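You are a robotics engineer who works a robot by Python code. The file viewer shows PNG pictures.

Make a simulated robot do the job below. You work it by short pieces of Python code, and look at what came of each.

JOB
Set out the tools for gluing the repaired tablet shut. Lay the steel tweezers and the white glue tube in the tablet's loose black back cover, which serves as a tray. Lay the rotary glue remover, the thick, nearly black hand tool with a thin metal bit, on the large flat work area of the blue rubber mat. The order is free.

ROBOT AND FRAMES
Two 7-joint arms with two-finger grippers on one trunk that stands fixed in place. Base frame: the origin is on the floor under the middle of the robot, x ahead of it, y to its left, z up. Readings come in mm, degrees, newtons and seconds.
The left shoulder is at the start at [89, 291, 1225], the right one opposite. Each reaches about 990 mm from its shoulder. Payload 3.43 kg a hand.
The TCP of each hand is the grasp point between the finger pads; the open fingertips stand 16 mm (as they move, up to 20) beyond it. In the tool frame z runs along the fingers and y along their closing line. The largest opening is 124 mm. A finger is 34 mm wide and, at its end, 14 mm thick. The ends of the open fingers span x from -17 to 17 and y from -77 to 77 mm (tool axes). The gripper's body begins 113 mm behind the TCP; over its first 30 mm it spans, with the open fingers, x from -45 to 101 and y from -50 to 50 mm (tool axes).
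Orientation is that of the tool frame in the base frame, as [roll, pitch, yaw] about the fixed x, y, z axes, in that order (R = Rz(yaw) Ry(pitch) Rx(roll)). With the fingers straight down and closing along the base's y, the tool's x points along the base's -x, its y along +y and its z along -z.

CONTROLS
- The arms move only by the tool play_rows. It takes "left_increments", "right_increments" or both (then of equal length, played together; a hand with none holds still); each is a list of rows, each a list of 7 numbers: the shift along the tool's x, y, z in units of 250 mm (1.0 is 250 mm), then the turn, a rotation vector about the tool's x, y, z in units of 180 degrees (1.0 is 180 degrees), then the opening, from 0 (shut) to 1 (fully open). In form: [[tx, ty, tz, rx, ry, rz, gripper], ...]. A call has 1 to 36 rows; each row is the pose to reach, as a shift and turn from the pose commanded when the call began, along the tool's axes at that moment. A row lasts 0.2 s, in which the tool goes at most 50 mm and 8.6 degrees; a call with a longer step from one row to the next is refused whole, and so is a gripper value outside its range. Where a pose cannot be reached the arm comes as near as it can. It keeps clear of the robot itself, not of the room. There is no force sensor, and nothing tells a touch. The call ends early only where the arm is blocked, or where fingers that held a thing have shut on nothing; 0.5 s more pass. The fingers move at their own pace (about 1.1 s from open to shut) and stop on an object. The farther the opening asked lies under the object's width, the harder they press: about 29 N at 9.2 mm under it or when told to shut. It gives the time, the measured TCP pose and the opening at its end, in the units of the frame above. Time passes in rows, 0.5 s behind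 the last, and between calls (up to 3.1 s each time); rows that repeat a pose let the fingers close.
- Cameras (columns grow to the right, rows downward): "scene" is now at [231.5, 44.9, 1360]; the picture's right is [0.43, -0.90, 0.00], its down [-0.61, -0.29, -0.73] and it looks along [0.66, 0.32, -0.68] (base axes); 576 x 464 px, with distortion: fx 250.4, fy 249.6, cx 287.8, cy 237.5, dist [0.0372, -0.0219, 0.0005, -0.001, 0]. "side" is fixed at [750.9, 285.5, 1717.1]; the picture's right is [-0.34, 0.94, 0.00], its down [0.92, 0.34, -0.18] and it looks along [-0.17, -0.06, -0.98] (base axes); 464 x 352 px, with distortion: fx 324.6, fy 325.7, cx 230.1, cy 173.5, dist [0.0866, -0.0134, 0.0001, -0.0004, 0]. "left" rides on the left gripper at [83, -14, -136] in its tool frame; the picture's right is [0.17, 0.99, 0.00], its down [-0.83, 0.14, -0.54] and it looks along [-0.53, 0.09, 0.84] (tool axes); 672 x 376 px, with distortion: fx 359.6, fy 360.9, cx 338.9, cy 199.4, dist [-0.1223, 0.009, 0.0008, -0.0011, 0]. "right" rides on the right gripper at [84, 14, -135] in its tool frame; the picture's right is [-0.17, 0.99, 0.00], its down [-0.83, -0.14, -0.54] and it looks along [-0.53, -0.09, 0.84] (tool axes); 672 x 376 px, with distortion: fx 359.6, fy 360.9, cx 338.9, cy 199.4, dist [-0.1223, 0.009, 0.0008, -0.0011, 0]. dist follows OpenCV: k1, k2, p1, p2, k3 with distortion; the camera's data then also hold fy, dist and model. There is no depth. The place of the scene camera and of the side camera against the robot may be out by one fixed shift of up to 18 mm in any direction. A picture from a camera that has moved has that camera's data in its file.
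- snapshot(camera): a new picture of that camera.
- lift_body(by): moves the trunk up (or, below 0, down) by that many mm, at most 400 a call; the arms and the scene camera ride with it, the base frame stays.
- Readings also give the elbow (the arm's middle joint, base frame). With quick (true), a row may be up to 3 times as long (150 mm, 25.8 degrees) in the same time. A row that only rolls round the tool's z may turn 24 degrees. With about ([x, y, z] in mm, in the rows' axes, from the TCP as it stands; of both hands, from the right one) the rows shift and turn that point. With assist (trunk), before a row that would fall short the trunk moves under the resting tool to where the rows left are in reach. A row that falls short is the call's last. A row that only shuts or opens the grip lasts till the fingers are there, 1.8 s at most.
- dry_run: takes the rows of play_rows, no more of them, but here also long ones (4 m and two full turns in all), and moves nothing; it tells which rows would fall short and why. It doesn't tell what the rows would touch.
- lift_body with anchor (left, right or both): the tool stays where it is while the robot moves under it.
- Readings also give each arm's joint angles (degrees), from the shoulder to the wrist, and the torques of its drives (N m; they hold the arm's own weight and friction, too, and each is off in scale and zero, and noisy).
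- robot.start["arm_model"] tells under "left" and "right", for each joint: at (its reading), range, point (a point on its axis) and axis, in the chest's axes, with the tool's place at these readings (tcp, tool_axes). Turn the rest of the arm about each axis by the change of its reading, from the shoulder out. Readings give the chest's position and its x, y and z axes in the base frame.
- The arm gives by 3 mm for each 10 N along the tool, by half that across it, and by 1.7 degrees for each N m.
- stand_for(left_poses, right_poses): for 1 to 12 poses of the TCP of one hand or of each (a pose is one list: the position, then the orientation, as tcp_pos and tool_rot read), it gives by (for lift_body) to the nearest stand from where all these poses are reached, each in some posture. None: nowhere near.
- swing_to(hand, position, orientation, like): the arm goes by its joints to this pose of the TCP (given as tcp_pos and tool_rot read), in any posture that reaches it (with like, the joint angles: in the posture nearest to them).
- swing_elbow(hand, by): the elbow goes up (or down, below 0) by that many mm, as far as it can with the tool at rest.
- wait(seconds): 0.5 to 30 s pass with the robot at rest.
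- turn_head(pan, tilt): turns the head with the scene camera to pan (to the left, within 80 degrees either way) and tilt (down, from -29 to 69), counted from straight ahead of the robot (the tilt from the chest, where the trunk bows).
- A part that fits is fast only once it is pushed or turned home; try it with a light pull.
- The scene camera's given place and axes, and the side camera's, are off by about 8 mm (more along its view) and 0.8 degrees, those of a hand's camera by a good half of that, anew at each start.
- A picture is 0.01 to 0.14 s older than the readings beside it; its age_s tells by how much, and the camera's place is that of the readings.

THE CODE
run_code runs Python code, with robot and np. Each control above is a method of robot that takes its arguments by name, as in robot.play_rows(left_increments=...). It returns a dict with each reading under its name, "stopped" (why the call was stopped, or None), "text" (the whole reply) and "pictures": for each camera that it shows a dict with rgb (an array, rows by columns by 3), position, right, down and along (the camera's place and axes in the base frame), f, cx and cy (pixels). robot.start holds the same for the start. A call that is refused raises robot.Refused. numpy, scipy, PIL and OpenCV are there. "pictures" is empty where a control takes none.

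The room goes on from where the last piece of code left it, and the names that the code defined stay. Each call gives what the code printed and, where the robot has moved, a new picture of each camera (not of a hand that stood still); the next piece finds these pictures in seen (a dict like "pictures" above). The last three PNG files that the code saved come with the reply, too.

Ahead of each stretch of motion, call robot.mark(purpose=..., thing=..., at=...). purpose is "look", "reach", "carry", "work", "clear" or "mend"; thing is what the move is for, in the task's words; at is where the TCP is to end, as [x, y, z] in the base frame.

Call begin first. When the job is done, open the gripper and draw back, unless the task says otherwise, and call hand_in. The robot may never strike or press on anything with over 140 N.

Request:
begin()

```text
The code runs in /workdir/runs/start0.
t: 0.0
left_tcp_pos: [558.4, 448.1, 1012.0]
left_tool_rot: [-179.9, 0.1, -180.0]
left_gripper_width: 123.9
left_joint angles: [-9.1, 136.7, 30.5, 102.3, -62.1, 28.1, 137.8]
left_joint torques: [21.03, 9.76, 8.16, -3.38, -0.13, -0.25, 0.4]
left_elbow: [301.4, 542.1, 1426.1]
right_tcp_pos: [509.3, -56.8, 1049.9]
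right_tool_rot: [-179.9, 0.0, 180.0]
right_gripper_width: 123.8
right_joint angles: [162.3, 6.9, -117.1, 104.8, -58.8, 33.5, -172.5]
right_joint torques: [21.71, 3.93, 7.62, -4.59, -0.09, 0.02, -0.13]
right_elbow: [391.4, -308.0, 1465.6]
trunk travel left (down, up): [-380.0, 211.0]
chest position: [71.0, 0.6, 1236.2]
chest axes: [[0.8488, -0.0002, -0.5287], [0.0002, 1.0, 0.0], [0.5287, -0.0001, 0.8488]]
head pan, tilt: [25.6, 42.9]
at 0 s; pictures: scene, right, left, side
```

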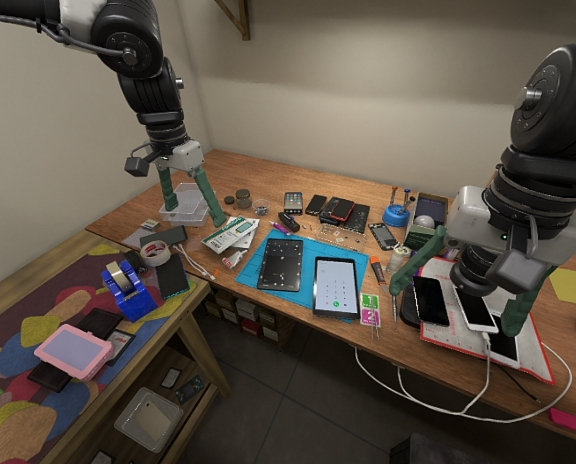

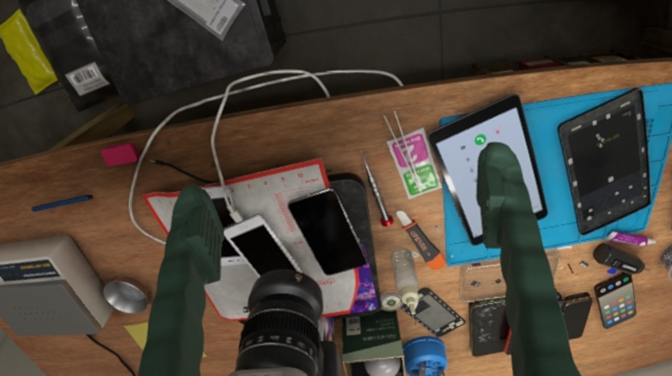

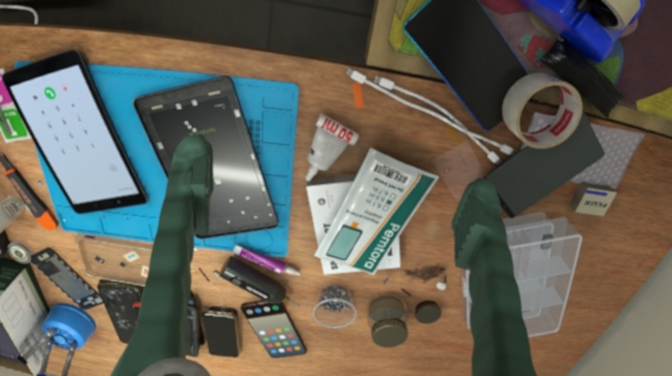

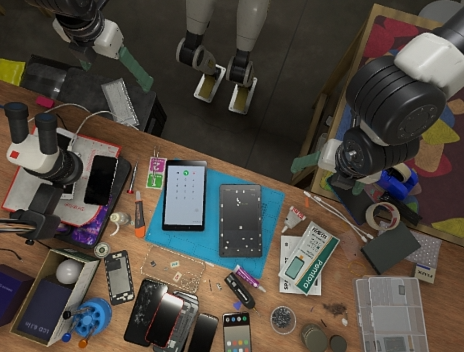

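```python
from PIL import Image
import cv2, os
print(os.getcwd())
S=robot.start
print(S.keys())
for k,p in S['pictures'].items():
    print(k,{a:(b if a!='rgb' else b.shape) for a,b in p.items()})
def crop(p,box,sc,name):
    im=Image.fromarray(p['rgb'] if isinstance(p,dict) else p).crop(box)
    im=im.resize((int(im.width*sc),int(im.height*sc)),Image.BICUBIC); im.save(name)
P0=S['pictures']
crop(P0['side'],(110,120,350,352),5,'a.png')
crop(P0['left'],(120,40,480,376),3.5,'b.png')
crop(P0['right'],(330,70,672,376),3.5,'c.png')
print(S['arm_model'])
```

```text
/workdir/runs/start0
dict_keys(['stopped', 'text', 't', 'left_tcp_pos', 'left_tool_rot', 'left_gripper_width', 'left_joint angles', 'left_joint torques', 'left_elbow', 'right_tcp_pos', 'right_tool_rot', 'right_gripper_width', 'right_joint angles', 'right_joint torques', 'right_elbow', 'trunk travel left (down, up)', 'chest position', 'chest axes', 'head pan, tilt', 'pictures', 'arm_model'])
scene {'position': array([ 231.5,   44.9, 1360. ]), 'right': array([ 0.4326, -0.9016,  0.    ]), 'down': array([-0.6136, -0.2945, -0.7326]), 'along': array([ 0.6605,  0.317 , -0.6806]), 'f': 250.4, 'cx': 287.8, 'cy': 237.5, 'fy': 249.6, 'dist': array([ 0.0372, -0.0219,  0.0005, -0.001 ,  0.    ]), 'model': 'radial', 'age_s': 0.111, 'rgb': (464, 576, 3)}
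right {'position': array([ 425.8,  -43.8, 1187.4]), 'right': array([ 1.666e-01,  9.860e-01, -1.000e-04]), 'down': array([ 0.8295, -0.1401,  0.5406]), 'along': array([ 0.533 , -0.0902, -0.8412]), 'f': 359.6, 'cx': 338.9, 'cy': 199.4, 'fy': 360.9, 'dist': array([-0.1223,  0.009 ,  0.0008, -0.0011,  0.    ]), 'model': 'radial', 'age_s': 0.119, 'rgb': (376, 672, 3)}
left {'position': array([ 475.1,  434.4, 1146. ]), 'right': array([-1.641e-01,  9.865e-01, -4.000e-04]), 'down': array([0.8307, 0.1384, 0.5393]), 'along': array([ 0.532 ,  0.0882, -0.8422]), 'f': 359.6, 'cx': 338.9, 'cy': 199.4, 'fy': 360.9, 'dist': array([-0.1223,  0.009 ,  0.0008, -0.0011,  0.    ]), 'model': 'radial', 'age_s': 0.102, 'rgb': (376, 672, 3)}
side {'position': array([ 750.9,  285.5, 1717.1]), 'right': array([-0.3431,  0.9393,  0.    ]), 'down': array([ 0.9234,  0.3373, -0.1832]), 'along': array([-0.1721, -0.0629, -0.9831]), 'f': 324.6, 'cx': 230.1, 'cy': 173.5, 'fy': 325.7, 'dist': array([ 0.0866, -0.0134,  0.0001, -0.0004,  0.    ]), 'model': 'radial', 'age_s': 0.114, 'rgb': (352, 464, 3)}
{'left': {'at': [-9.11, 136.67, 30.5, 102.32, -62.07, 28.14, 137.84], 'range': [[-66.0, 170.0], [-23.0, 147.0], [-147.0, 147.0], [2.0, 144.0], [-84.0, 84.0], [-115.0, 115.0], [-172.0, 172.0]], 'point': [[20.0, 216.0, 0.0], [20.0, 291.0, 0.0], [33.3, 370.2, 82.9], [93.4, 543.2, 283.1], [339.8, 422.7, 320.6], [401.0, 448.1, 275.4], [430.1, 448.1, 228.7]], 'axis': [[0.0, -1.0, 0.0], [0.9874, 0.0, -0.1583], [-0.1151, -0.6862, -0.7183], [0.4076, 0.6268, -0.6641], [-0.3057, -0.5916, -0.746], [-0.5694, 0.7416, -0.3548], [-0.5287, 0.0001, 0.8488]], 'slides': [False, False, False, False, False, False, False], 'tcp': [530.6, 448.1, 67.4], 'tool_axes': [[-0.8488, 0.0005, -0.5287], [0.0005, 1.0, 0.0002], [0.5287, -0.0001,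 -0.8488]]}, 'right': {'at': [162.34, 6.93, -117.05, 104.8, -58.82, 33.46, -172.46], 'range': [[-66.0, 170.0], [-23.0, 147.0], [-147.0, 147.0], [2.0, 144.0], [-84.0, 84.0], [-115.0, 115.0], [-172.0, 172.0]], 'point': [[20.0, -216.1, 0.0], [20.0, -291.0, 0.0], [54.8, -304.9, 109.2], [150.8, -309.0, 362.9], [266.7, -62.0, 316.0], [339.4, -56.2, 282.4], [368.5, -56.2, 235.7]], 'axis': [[0.0, -1.0, 0.0], [0.9529, 0.0, -0.3033], [0.3011, -0.1206, 0.9459], [-0.832, 0.4515, 0.3224], [0.4101, 0.1092, 0.9055], [-0.1112, 0.9914, -0.0693], [0.5291, 0.0001, -0.8486]], 'slides': [False, False, False, False, False, False, False], 'tcp': [469.0, -56.2, 74.5], 'tool_axes': [[-0.8486, 0.0003, -0.5291], [0.0002, 1.0, 0.0002], [0.5291, 0.0001, -0.8486]]}}
at 0 s; pictures: a.png, b.png, c.png
```

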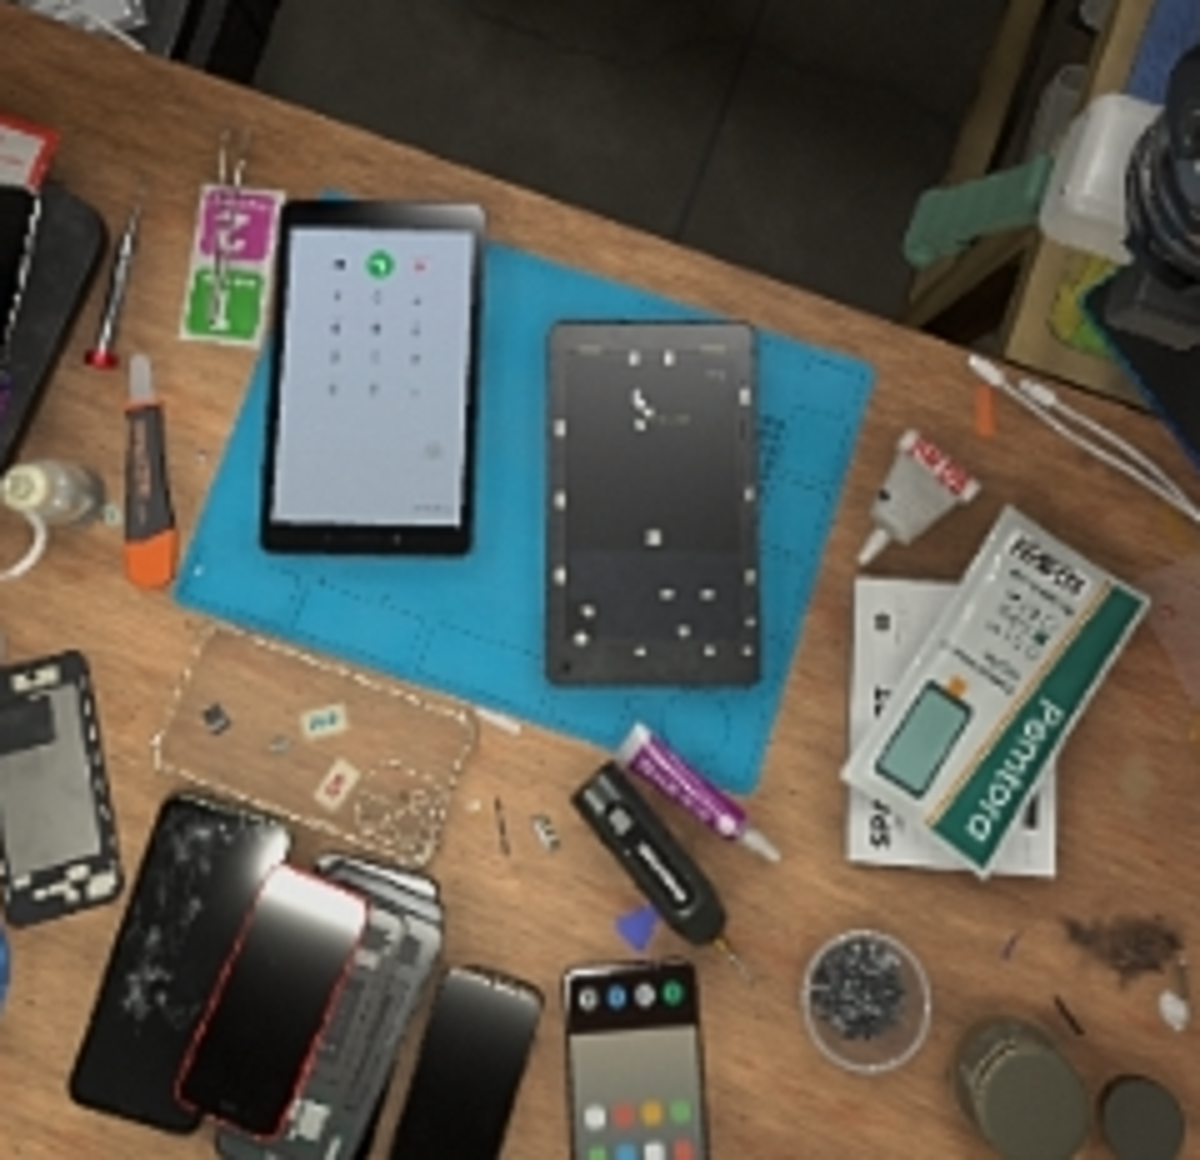

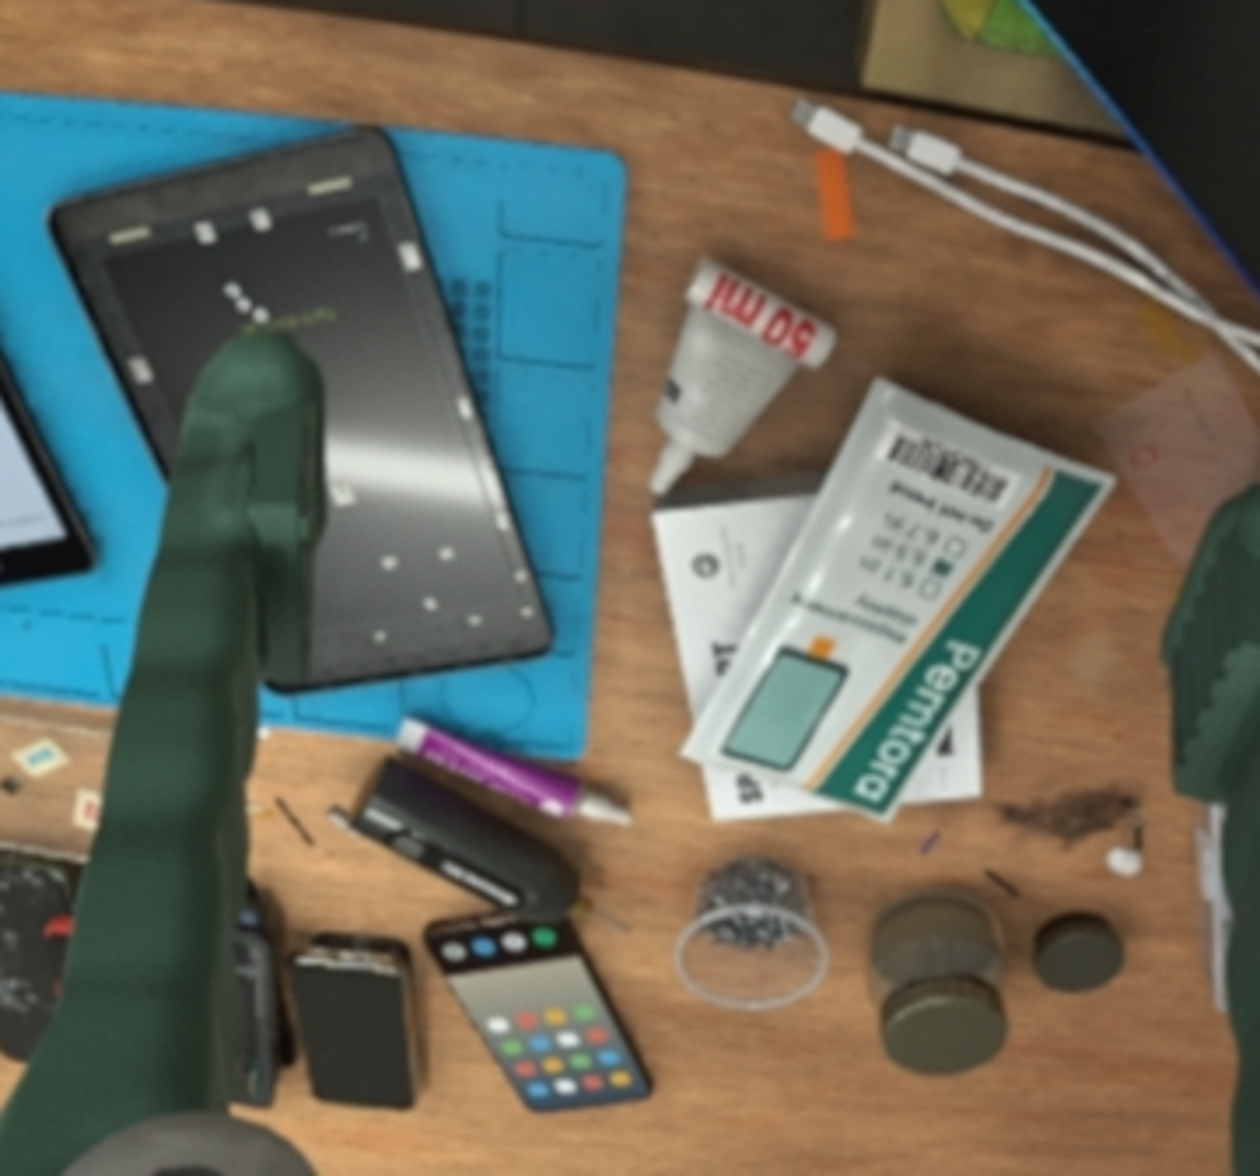

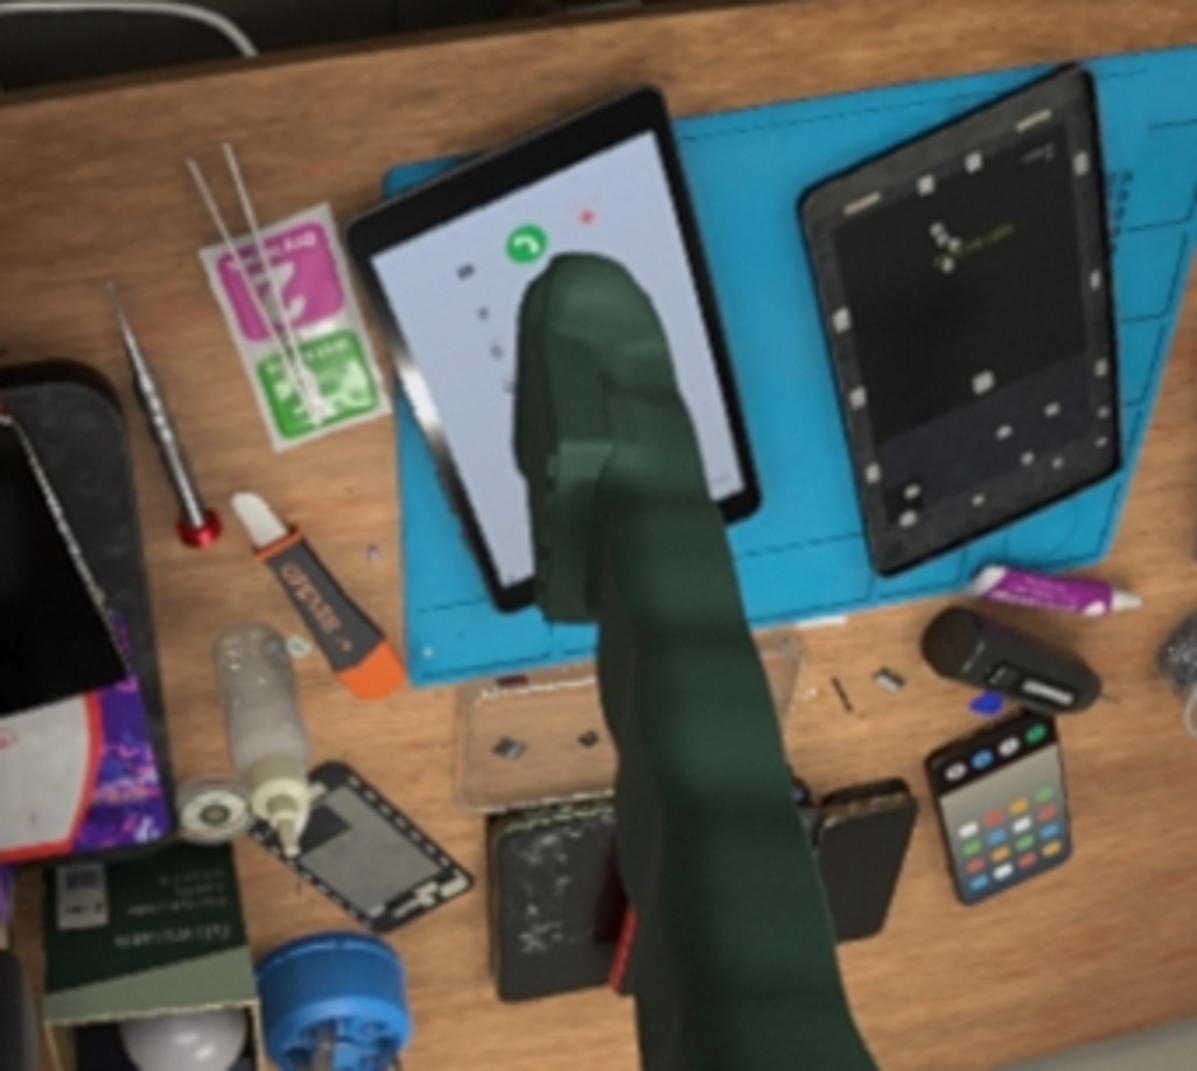

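```python
from scipy.spatial.transform import Rotation as Rot
from scipy.optimize import least_squares
def Kof(p): return np.array([[p['f'],0,p['cx']],[0,p['fy'],p['cy']],[0,0,1.]])
def Rof(p):
    R=np.array([p['right'],p['down'],p['along']],float)
    u,s,vt=np.linalg.svd(R); return u@vt
def proj(p,X):
    X=np.atleast_2d(np.array(X,float))
    c=(X-p['position'])@Rof(p).T
    x=c[:,0]/c[:,2]; y=c[:,1]/c[:,2]; k1,k2,p1,p2,k3=p['dist']
    r2=x*x+y*y; d=1+k1*r2+k2*r2*r2+k3*r2**3
    xd=x*d+2*p1*x*y+p2*(r2+2*x*x); yd=y*d+p1*(r2+2*y*y)+2*p2*x*y
    return np.stack([xd*p['f']+p['cx'],yd*p['fy']+p['cy']],1)
def ray(p,uv):
    n=cv2.undistortPointsIter(np.array([[uv]],float),Kof(p),np.array(p['dist']),None,None,(cv2.TERM_CRITERIA_COUNT|cv2.TERM_CRITERIA_EPS,100,1e-9))[0,0]
    d=Rof(p).T@np.array([n[0],n[1],1]); return d/np.linalg.norm(d)
def onz(p,uv,z):
    d=ray(p,uv); return p['position']+d*(z-p['position'][2])/d[2]
def tri(obs):
    A=np.zeros((3,3)); b=np.zeros(3)
    for p,uv in obs:
        d=ray(p,uv); M=np.eye(3)-np.outer(d,d); A+=M; b+=M@p['position']
    X=np.linalg.solve(A,b)
    return X,[np.round(proj(p,X)[0]-uv,1) for p,uv in obs]
def avg(cam,n=8):
    ims=[]
    for i in range(n):
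        p=robot.snapshot(camera=cam)['pictures'][cam]; ims.append(p['rgb'].astype(float))
    q=dict(p); q['rgb']=np.clip(np.mean(ims,0)+.5,0,255).astype(np.uint8)
    print(cam,np.std(ims,0).mean())
    return q
A0={c:avg(c,3) for c in ['scene','side','left','right']}
crop(A0['scene'],(190,180,420,350),5.5,'a.png')
```

```text
scene 0.5373528544390742
side 0.5373818153110003
left 0.9925437215429578
right 1.4872819784206743
at 0 s; pictures: a.png
```

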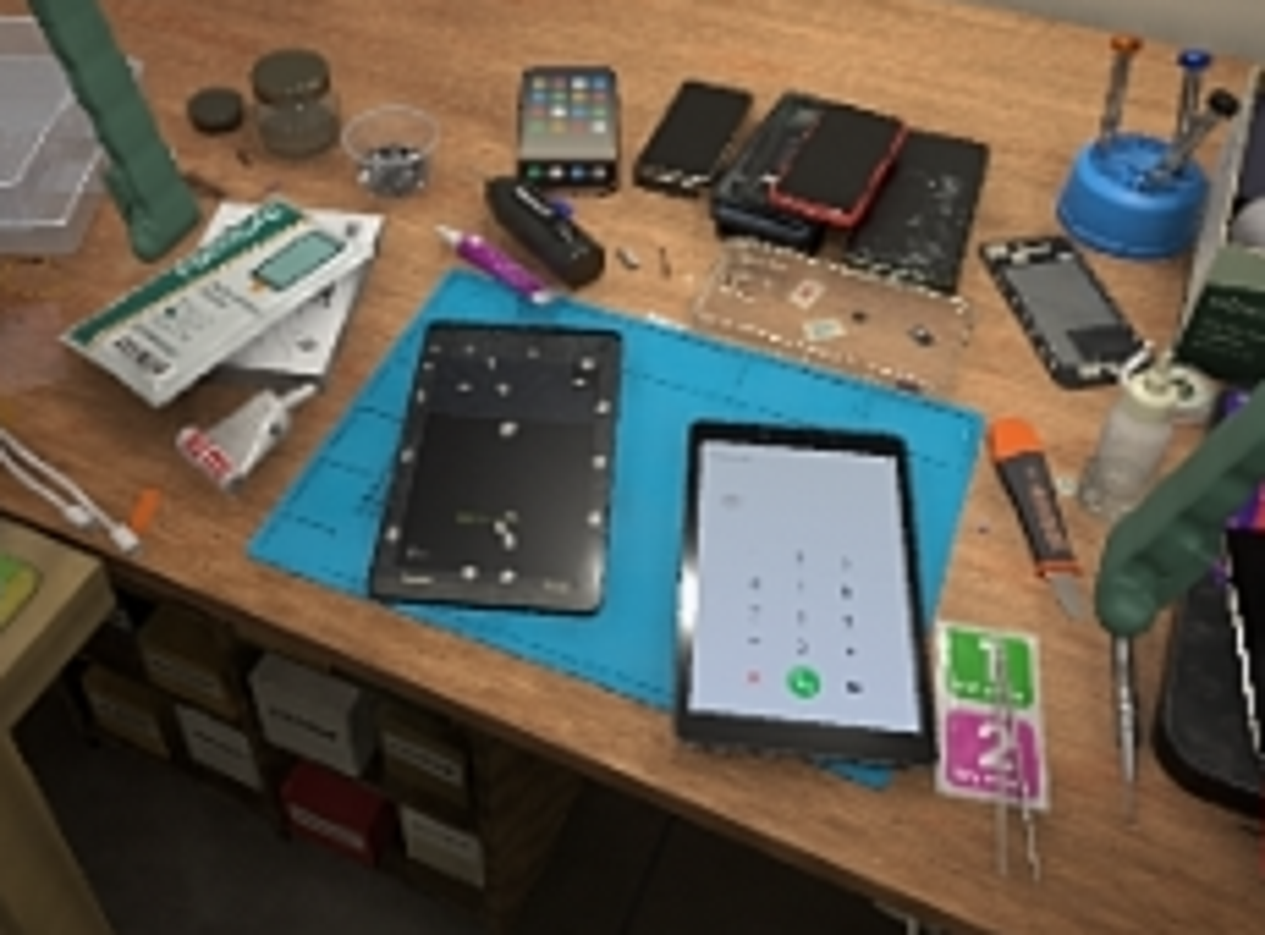

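```python
CB={'side':(110,120,5),'left':(120,40,3.5),'right':(330,70,3.5),'scene':(190,180,5.5)}
def c2p(c,xy,CB=CB):
    x0,y0,s=CB[c]; return np.array([x0+(xy[0]+.5)/s-.5,y0+(xy[1]+.5)/s-.5])
pts={
'call':dict(side=(380,264),right=(525,243),scene=(802,682)),
'csq':dict(side=(653,537),left=(342,494),right=(983,381),scene=(508,429)),
'tabL':dict(side=(634,358),left=(205,233),right=(926,184),scene=(507,576)),
'tabR':dict(side=(669,358),left=(260,219),right=(973,162),scene=(469,572)),
'd1':dict(side=(667,594),left=(389,562),right=(1004,432),scene=(502,388)),
'd2':dict(side=(707,594),left=(446,553),right=(1052,409),scene=(464,387)),
'd3':dict(side=(560,427),left=(140,370),right=(841,319),scene=(594,518)),
'd4':dict(side=(745,396),left=(410,256),right=(1081,163),scene=(393,533)),
'mNL':dict(side=(877,367),left=(625,153),scene=(245,553)),
'mFL':dict(side=(752,797),left=(584,759),right=(1105,560),scene=(452,268)),
'mFR':dict(side=(172,600),right=(410,687),scene=(985,413)),
'phg':dict(side=(673,992),left=(545,937),right=(1036,733),scene=(535,172)),
'orange':dict(side=(986,410),left=(835,195),scene=(145,510)),
'redcap':dict(side=(100,358),right=(198,528)),
'ptip':dict(side=(778,857),left=(630,818),right=(1140,601),scene=(437,231)),
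'wtip':dict(side=(864,560),left=(658,490),scene=(315,388)),
'pick':dict(side=(636,926),right=(986,703)),
'chip':dict(side=(215,718),right=(508,748),scene=(920,334)),
'redx':dict(side=(420,265),right=(587,216),scene=(753,678)),
'sachNR':dict(side=(203,184),right=(200,250),scene=(1048,808)),
'sachFR':dict(side=(180,337),right=(277,451),scene=(1039,632)),
'lid':dict(side=(1143,1118),left=(1078,955),scene=(215,105)),
}
for n,o in pts.items():
    X,r=tri([(A0[c],c2p(c,xy)) for c,xy in o.items()]); print(n,X.round(1),[tuple(x) for x in r])
cams=['side','scene','left','right']
def adj(p,v):
    q=dict(p); R=Rof(p)@Rot.from_rotvec(np.radians(v[3:6])).as_matrix().T
    q['right'],q['down'],q['along']=R; q['position']=p['position']+v[:3]; return q
names=list(pts)
X0=np.array([tri([(A0[c],c2p(c,xy)) for c,xy in pts[n].items()])[0] for n in names])
sig={'side':[10]*3+[.6]*3,'scene':[10]*3+[.6]*3,'left':[2.7]*3+[.3]*3,'right':[2.7]*3+[.3]*3}
def res(v):
    r=[]; C={c:adj(A0[c],v[6*i:6*i+6]) for i,c in enumerate(cams)}
    X=v[24:].reshape(-1,3)
    for n,x in zip(names,X):
        for c,xy in pts[n].items(): r+=list((proj(C[c],x)[0]-c2p(c,xy))/0.4)
    for i,c in enumerate(cams): r+=list(v[6*i:6*i+6]/sig[c])
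    return np.array(r)
s=least_squares(res,np.r_[np.zeros(24),X0.ravel()],loss='soft_l1')
print(s.x[:24].reshape(4,6).round(2), np.sqrt(np.mean(s.fun**2)))
C0={c:adj(A0[c],s.x[6*i:6*i+6]) for i,c in enumerate(cams)}
V0={c:s.x[6*i:6*i+6] for i,c in enumerate(cams)}
for n,x in zip(names,s.x[24:].reshape(-1,3)): print(n,x.round(1))
```

```text
call [626.9  97.8 770.6] [(np.float64(-0.6), np.float64(-0.4)), (np.float64(-4.1), np.float64(-1.7)), (np.float64(-2.0), np.float64(-2.0))]
csq [724.2 310.  754. ] [(np.float64(0.9), np.float64(1.5)), (np.float64(-6.6), np.float64(1.6)), (np.float64(-3.4), np.float64(-3.5)), (np.float64(-2.0), np.float64(-0.8))]
tabL [630.3 264.1 752.6] [(np.float64(0.8), np.float64(1.8)), (np.float64(-7.5), np.float64(0.1)), (np.float64(-4.4), np.float64(-3.7)), (np.float64(-2.4), np.float64(-1.3))]
tabR [623.1 283.3 753.1] [(np.float64(0.7), np.float64(1.8)), (np.float64(-7.3), np.float64(0.4)), (np.float64(-4.0), np.float64(-3.8)), (np.float64(-2.3), np.float64(-1.2))]
d1 [751.9 327.8 754.5] [(np.float64(0.7), np.float64(1.5)), (np.float64(-6.2), np.float64(2.3)), (np.float64(-2.7), np.float64(-3.7)), (np.float64(-1.9), np.float64(-0.5))]
d2 [743.6 349.6 754.5] [(np.float64(0.7), np.float64(1.4)), (np.float64(-6.0), np.float64(1.9)), (np.float64(-2.8), np.float64(-3.7)), (np.float64(-1.9), np.float64(-0.8))]
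d3 [684.5 237.  753.6] [(np.float64(0.8), np.float64(2.0)), (np.float64(-7.7), np.float64(0.9)), (np.float64(-3.8), np.float64(-3.6)), (np.float64(-2.4), np.float64(-0.8))]
d4 [628.6 333.4 753.7] [(np.float64(0.8), np.float64(1.6)), (np.float64(-7.1), np.float64(0.5)), (np.float64(-3.5), np.float64(-3.9)), (np.float64(-2.2), np.float64(-1.3))]
mNL [584.1 400.8 743.3] [(np.float64(0.2), np.float64(1.6)), (np.float64(-5.0), np.float64(-2.2)), (np.float64(-1.6), np.float64(0.1))]
mFL [839.3 409.5 753. ] [(np.float64(0.6), np.float64(1.2)), (np.float64(-5.2), np.float64(2.8)), (np.float64(-2.1), np.float64(-3.5)), (np.float64(-1.7), np.float64(-0.4))]
mFR [847.3  57.  765.6] [(np.float64(-0.9), np.float64(-0.5)), (np.float64(-2.6), np.float64(0.5)), (np.float64(-2.2), np.float64(-0.6))]
phg [948.4 400.5 759.8] [(np.float64(0.6), np.float64(1.4)), (np.float64(-5.0), np.float64(3.7)), (np.float64(-1.8), np.float64(-3.0)), (np.float64(-1.7), np.float64(0.3))]
orange [585.8 469.4 744.4] [(np.float64(0.2), np.float64(1.4)), (np.float64(-4.7), np.float64(-2.7)), (np.float64(-1.4), np.float64(-0.2))]
redcap [734.1 -28.9 775.2] [(np.float64(0.6), np.float64(-0.0)), (np.float64(-0.8), np.float64(0.7))]
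ptip [862.7 432.4 760.6] [(np.float64(0.8), np.float64(1.1)), (np.float64(-4.8), np.float64(3.0)), (np.float64(-2.2), np.float64(-3.8)), (np.float64(-1.4), np.float64(-0.5))]
wtip [695.6 425.8 760.2] [(np.float64(-0.1), np.float64(1.6)), (np.float64(-5.0), np.float64(-1.5)), (np.float64(-1.9), np.float64(0.1))]
pick [922.  366.1 763. ] [(np.float64(-0.5), np.float64(0.2)), (np.float64(0.7), np.float64(-0.6))]
chip [898.2 106.3 765.1] [(np.float64(-0.5), np.float64(-0.4)), (np.float64(-2.0), np.float64(0.6)), (np.float64(-1.4), np.float64(-0.3))]
redx [619.3 120.3 770.4] [(np.float64(-0.6), np.float64(-0.4)), (np.float64(-4.3), np.float64(-2.0)), (np.float64(-1.9), np.float64(-2.2))]
sachNR [616.3 -21.  762.8] [(np.float64(-0.6), np.float64(-0.6)), (np.float64(-5.4), np.float64(-0.4)), (np.float64(-3.3), np.float64(-2.2))]
sachFR [706.8   1.6 766.3] [(np.float64(-1.1), np.float64(-0.6)), (np.float64(-4.3), np.float64(0.2)), (np.float64(-3.3), np.float64(-1.4))]
lid [915.6 652.1 760.8] [(np.float64(0.1), np.float64(0.4)), (np.float64(-1.9), np.float64(2.2)), (np.float64(-0.9), np.float64(0.9))]
[[ 6.43 12.41  1.32 -0.28 -0.18 -0.11]
 [10.75 10.08 -5.08  0.45  0.61 -0.28]
 [ 0.04 -0.42  4.42  0.08 -0.17 -0.03]
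 [-1.03 -0.69 -3.22 -0.5   0.07  0.17]] 0.4692700385755639
call [634.3 104.2 752.7]
csq [729.7 314.8 746. ]
tabL [634.4 268.4 745.8]
tabR [627.2 287.6 745.8]
d1 [758.  332.6 745.8]
d2 [749.8 354.7 745.8]
d3 [689.4 241.2 746.2]
d4 [633.2 338.4 745.2]
mNL [588.6 406.5 742.8]
mFL [847.6 415.8 743.2]
mFR [859.2  61.8 746.9]
phg [957.7 406.6 750.2]
orange [591.4 476.  741.7]
redcap [743.4 -30.4 755.6]
ptip [871.4 439.  751.2]
wtip [701.9 432.  758.1]
pick [935.5 375.1 742.2]
chip [911.2 111.9 746. ]
redx [626.4 127.3 753. ]
sachNR [623.  -17.2 744.6]
sachFR [715.6   5.8 747.6]
lid [926.3 661.2 754. ]
at 0 s; pictures: none, as the robot has not moved
```

```python
groups=[(['mNL','mFL','mFR'],0.5),(['csq','tabL','tabR','d1','d2'],0.7),(['orange','pick','sachNR','sachFR'],0.8)]
def res2(v):
    r=list(res(v)); X=dict(zip(names,v[24:].reshape(-1,3)))
    for g,sg in groups:
        z=np.array([X[n][2] for n in g]); r+=list((z-z.mean())/sg*2)
    return np.array(r)
s=least_squares(res2,s.x,loss='soft_l1',f_scale=2)
print(s.x[:24].reshape(4,6).round(2), np.sqrt(np.mean(s.fun**2)))
cov=np.linalg.inv(s.jac.T@s.jac); sd=np.sqrt(np.diag(cov))
C0={c:adj(A0[c],s.x[6*i:6*i+6]) for i,c in enumerate(cams)}
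V0={c:s.x[6*i:6*i+6] for i,c in enumerate(cams)}
for n,x,e in zip(names,s.x[24:].reshape(-1,3),sd[24:].reshape(-1,3)): print(n,x.round(1),e.round(1))
def ortho(p,xr,yr,z,ppm,name=None,grid=20):
    # up = +x, left = +y
    H=int((xr[1]-xr[0])*ppm); W=int((yr[1]-yr[0])*ppm)
    xs=xr[1]-np.arange(H)/ppm; ys=yr[1]-np.arange(W)/ppm
    X,Y=np.meshgrid(xs,ys,indexing='ij')
    uv=proj(p,np.stack([X.ravel(),Y.ravel(),np.full(X.size,z)],1)).astype(np.float32)
    im=cv2.remap(p['rgb'],uv[:,0].reshape(H,W),uv[:,1].reshape(H,W),cv2.INTER_CUBIC).copy()
    if grid:
        for x in np.arange(np.ceil(xr[0]/grid)*grid,xr[1]+1,grid):
            r=int((xr[1]-x)*ppm); cv2.putText(im,str(int(x)),(2,r+4),0,.42,(255,255,0),1,cv2.LINE_AA)
            for y in np.arange(np.ceil(yr[0]/grid)*grid,yr[1]+1,grid):
                c=int((yr[1]-y)*ppm); cv2.drawMarker(im,(c,r),(255,255,0),cv2.MARKER_CROSS,5,1)
        for y in np.arange(np.ceil(yr[0]/grid)*grid,yr[1]+1,grid):
            c=int((yr[1]-y)*ppm); cv2.putText(im,str(int(y)),(c-12,12),0,.42,(255,255,0),1,cv2.LINE_AA)
    if name: Image.fromarray(im).save(name)
    return im
_=ortho(C0['side'],(560,980),(-70,510),745,2.4,'a.png')
_=ortho(C0['left'],(560,980),(100,520),745,2.8,'b.png')
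_=ortho(C0['right'],(560,900),(-120,280),745,3,'c.png')
```

```text
[[ 7.46 11.14 -0.24 -0.11 -0.07 -0.08]
 [11.56  9.49 -5.61  0.75  0.69 -0.33]
 [-0.42 -0.27  4.83  0.23 -0.24 -0.06]
 [-0.83 -1.09 -3.95 -0.15  0.16  0.15]] 0.4843110015258427
call [633.7 106.2 752.8] [2.9 2.4 5.1]
csq [728.9 316.3 747.6] [3.4 2.7 4.9]
tabL [633.7 270.  747.5] [2.8 2.5 4.9]
tabR [626.6 289.2 747.5] [2.8 2.5 4.9]
d1 [757.1 334.  747.6] [3.6 2.8 4.9]
d2 [748.9 356.1 747.6] [3.5 2.9 4.9]
d3 [688.6 242.8 747.6] [3.1 2.5 5. ]
d4 [632.5 339.9 747.1] [2.8 2.7 4.9]
mNL [587.9 407.7 745.6] [2.6 3.  5. ]
mFL [846.2 416.9 745.6] [4.3 3.3 5. ]
mFR [858.8  63.9 745.7] [4.4 2.8 5. ]
phg [956.2 407.6 752.3] [5.2 3.5 5.2]
orange [590.7 476.9 744.8] [2.7 3.4 5.1]
redcap [742.7 -28.4 754.6] [3.7 3.  5.1]
ptip [870.  439.9 753.5] [4.5 3.5 5.1]
wtip [701.1 433.1 760.1] [3.3 3.2 5.1]
pick [933.7 376.1 744.7] [5.  3.4 5.1]
chip [910.1 113.9 745.9] [4.7 2.8 5.1]
redx [625.8 129.2 753.3] [2.8 2.4 5.1]
sachNR [622.1 -15.1 744.8] [2.9 2.8 5.1]
sachFR [716.    7.9 744.9] [3.4 2.8 5.1]
lid [924.5 661.1 757.3] [5.1 5.1 5.2]
at 0 s; pictures: a.png, b.png, c.png
```

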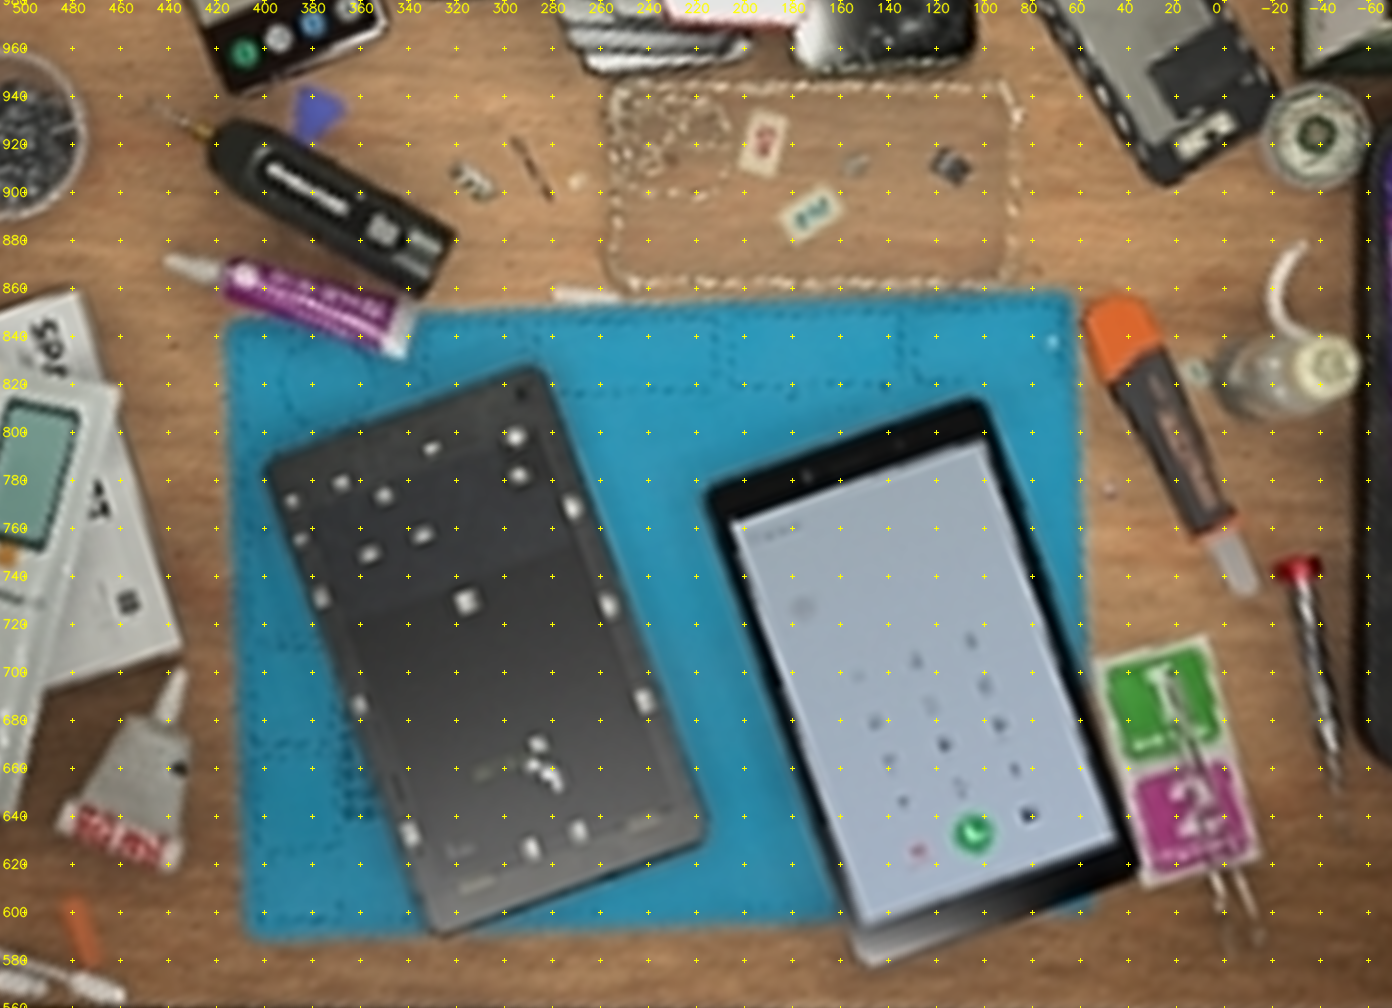

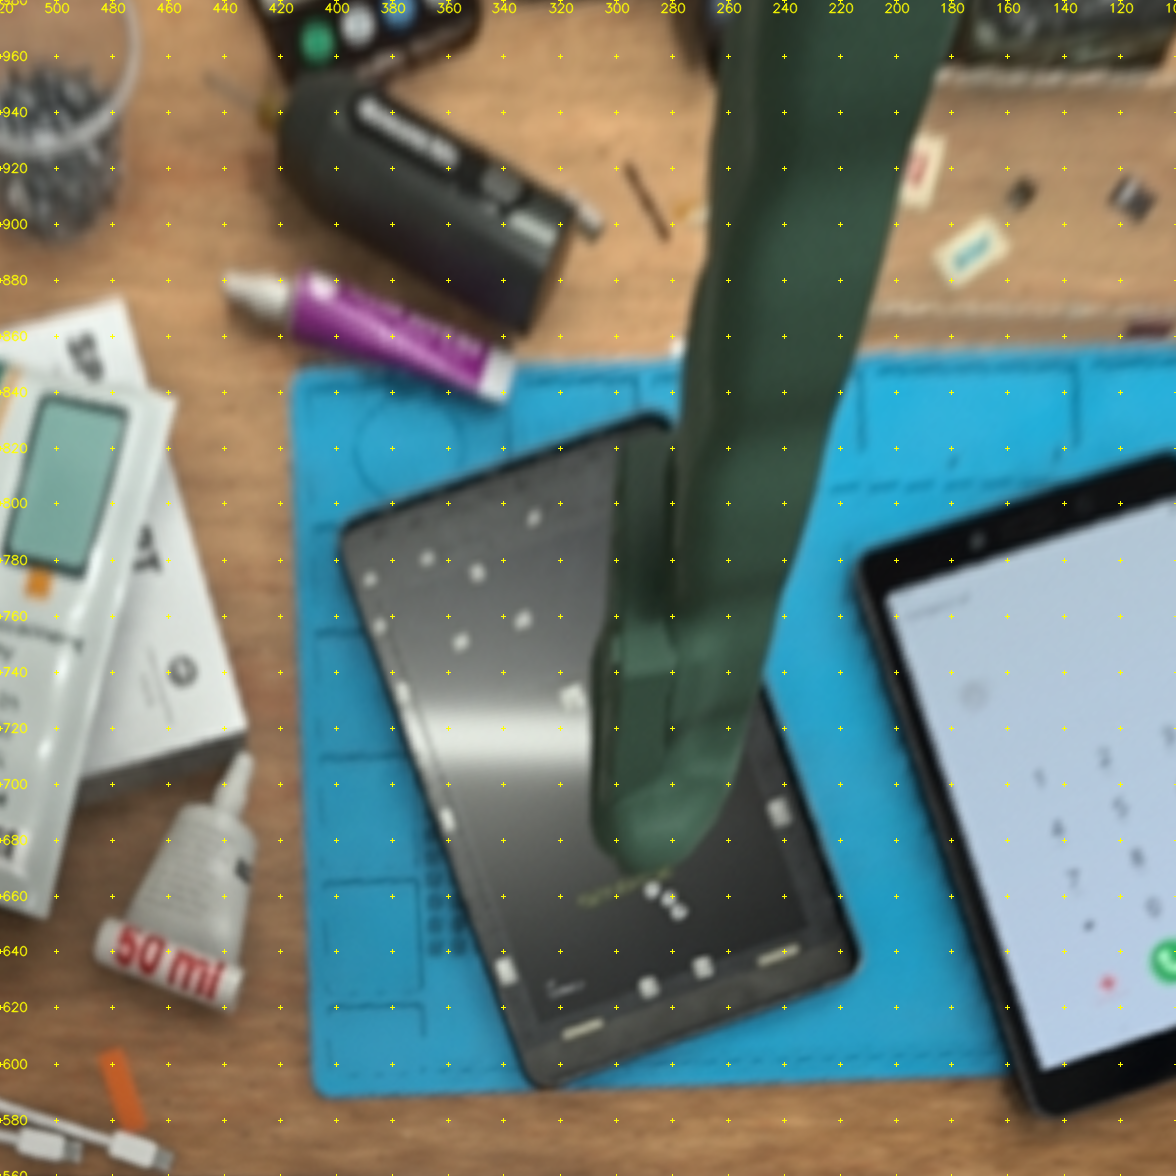

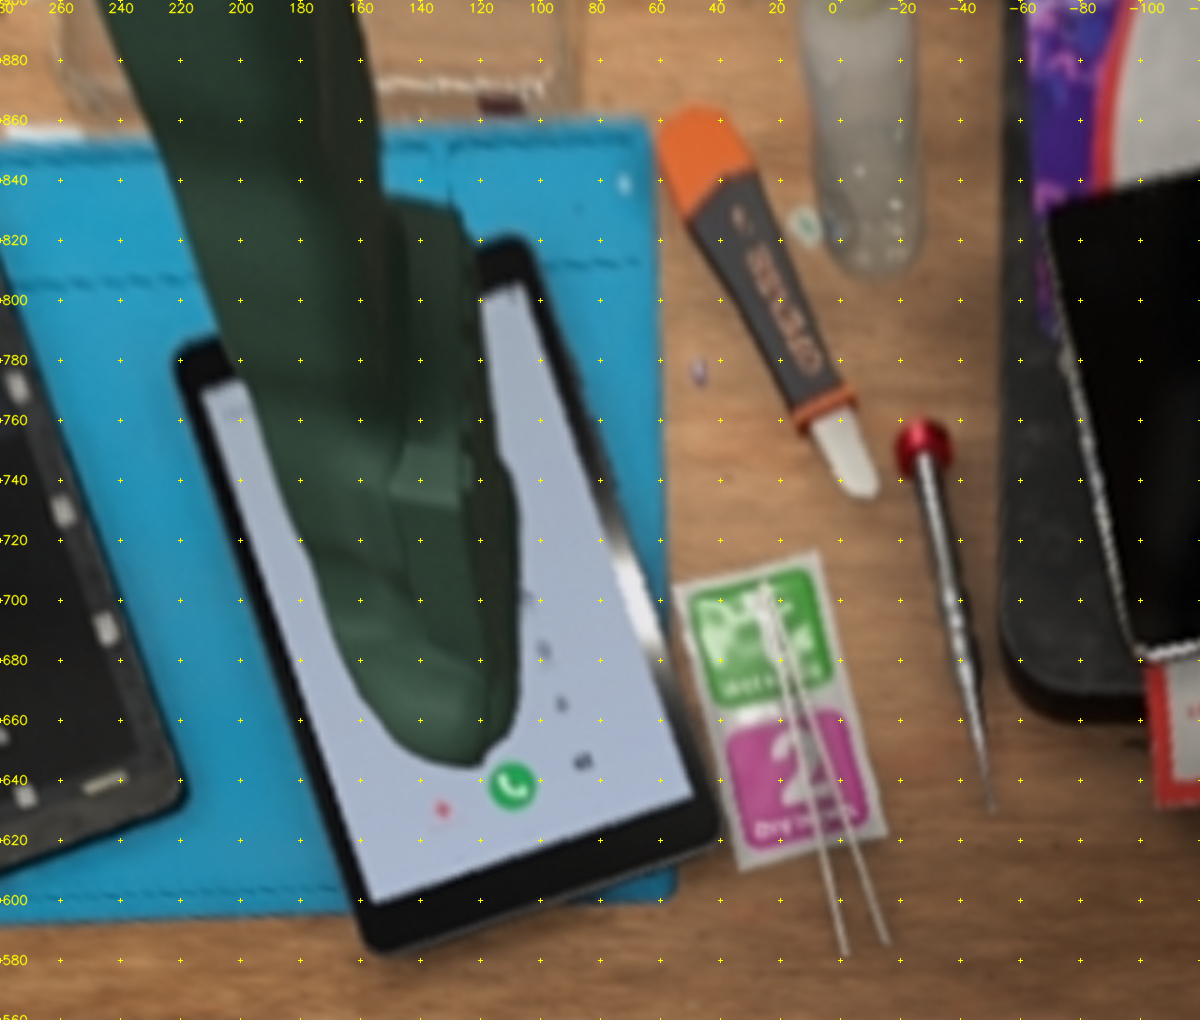

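```python
crop(A0['scene'],(110,110,260,240),7,'a.png')
crop(A0['scene'],(360,160,576,380),5,'b.png')
crop(A0['side'],(0,0,200,270),4.5,'c.png')
```

```text
at 0 s; pictures: a.png, b.png, c.png
```

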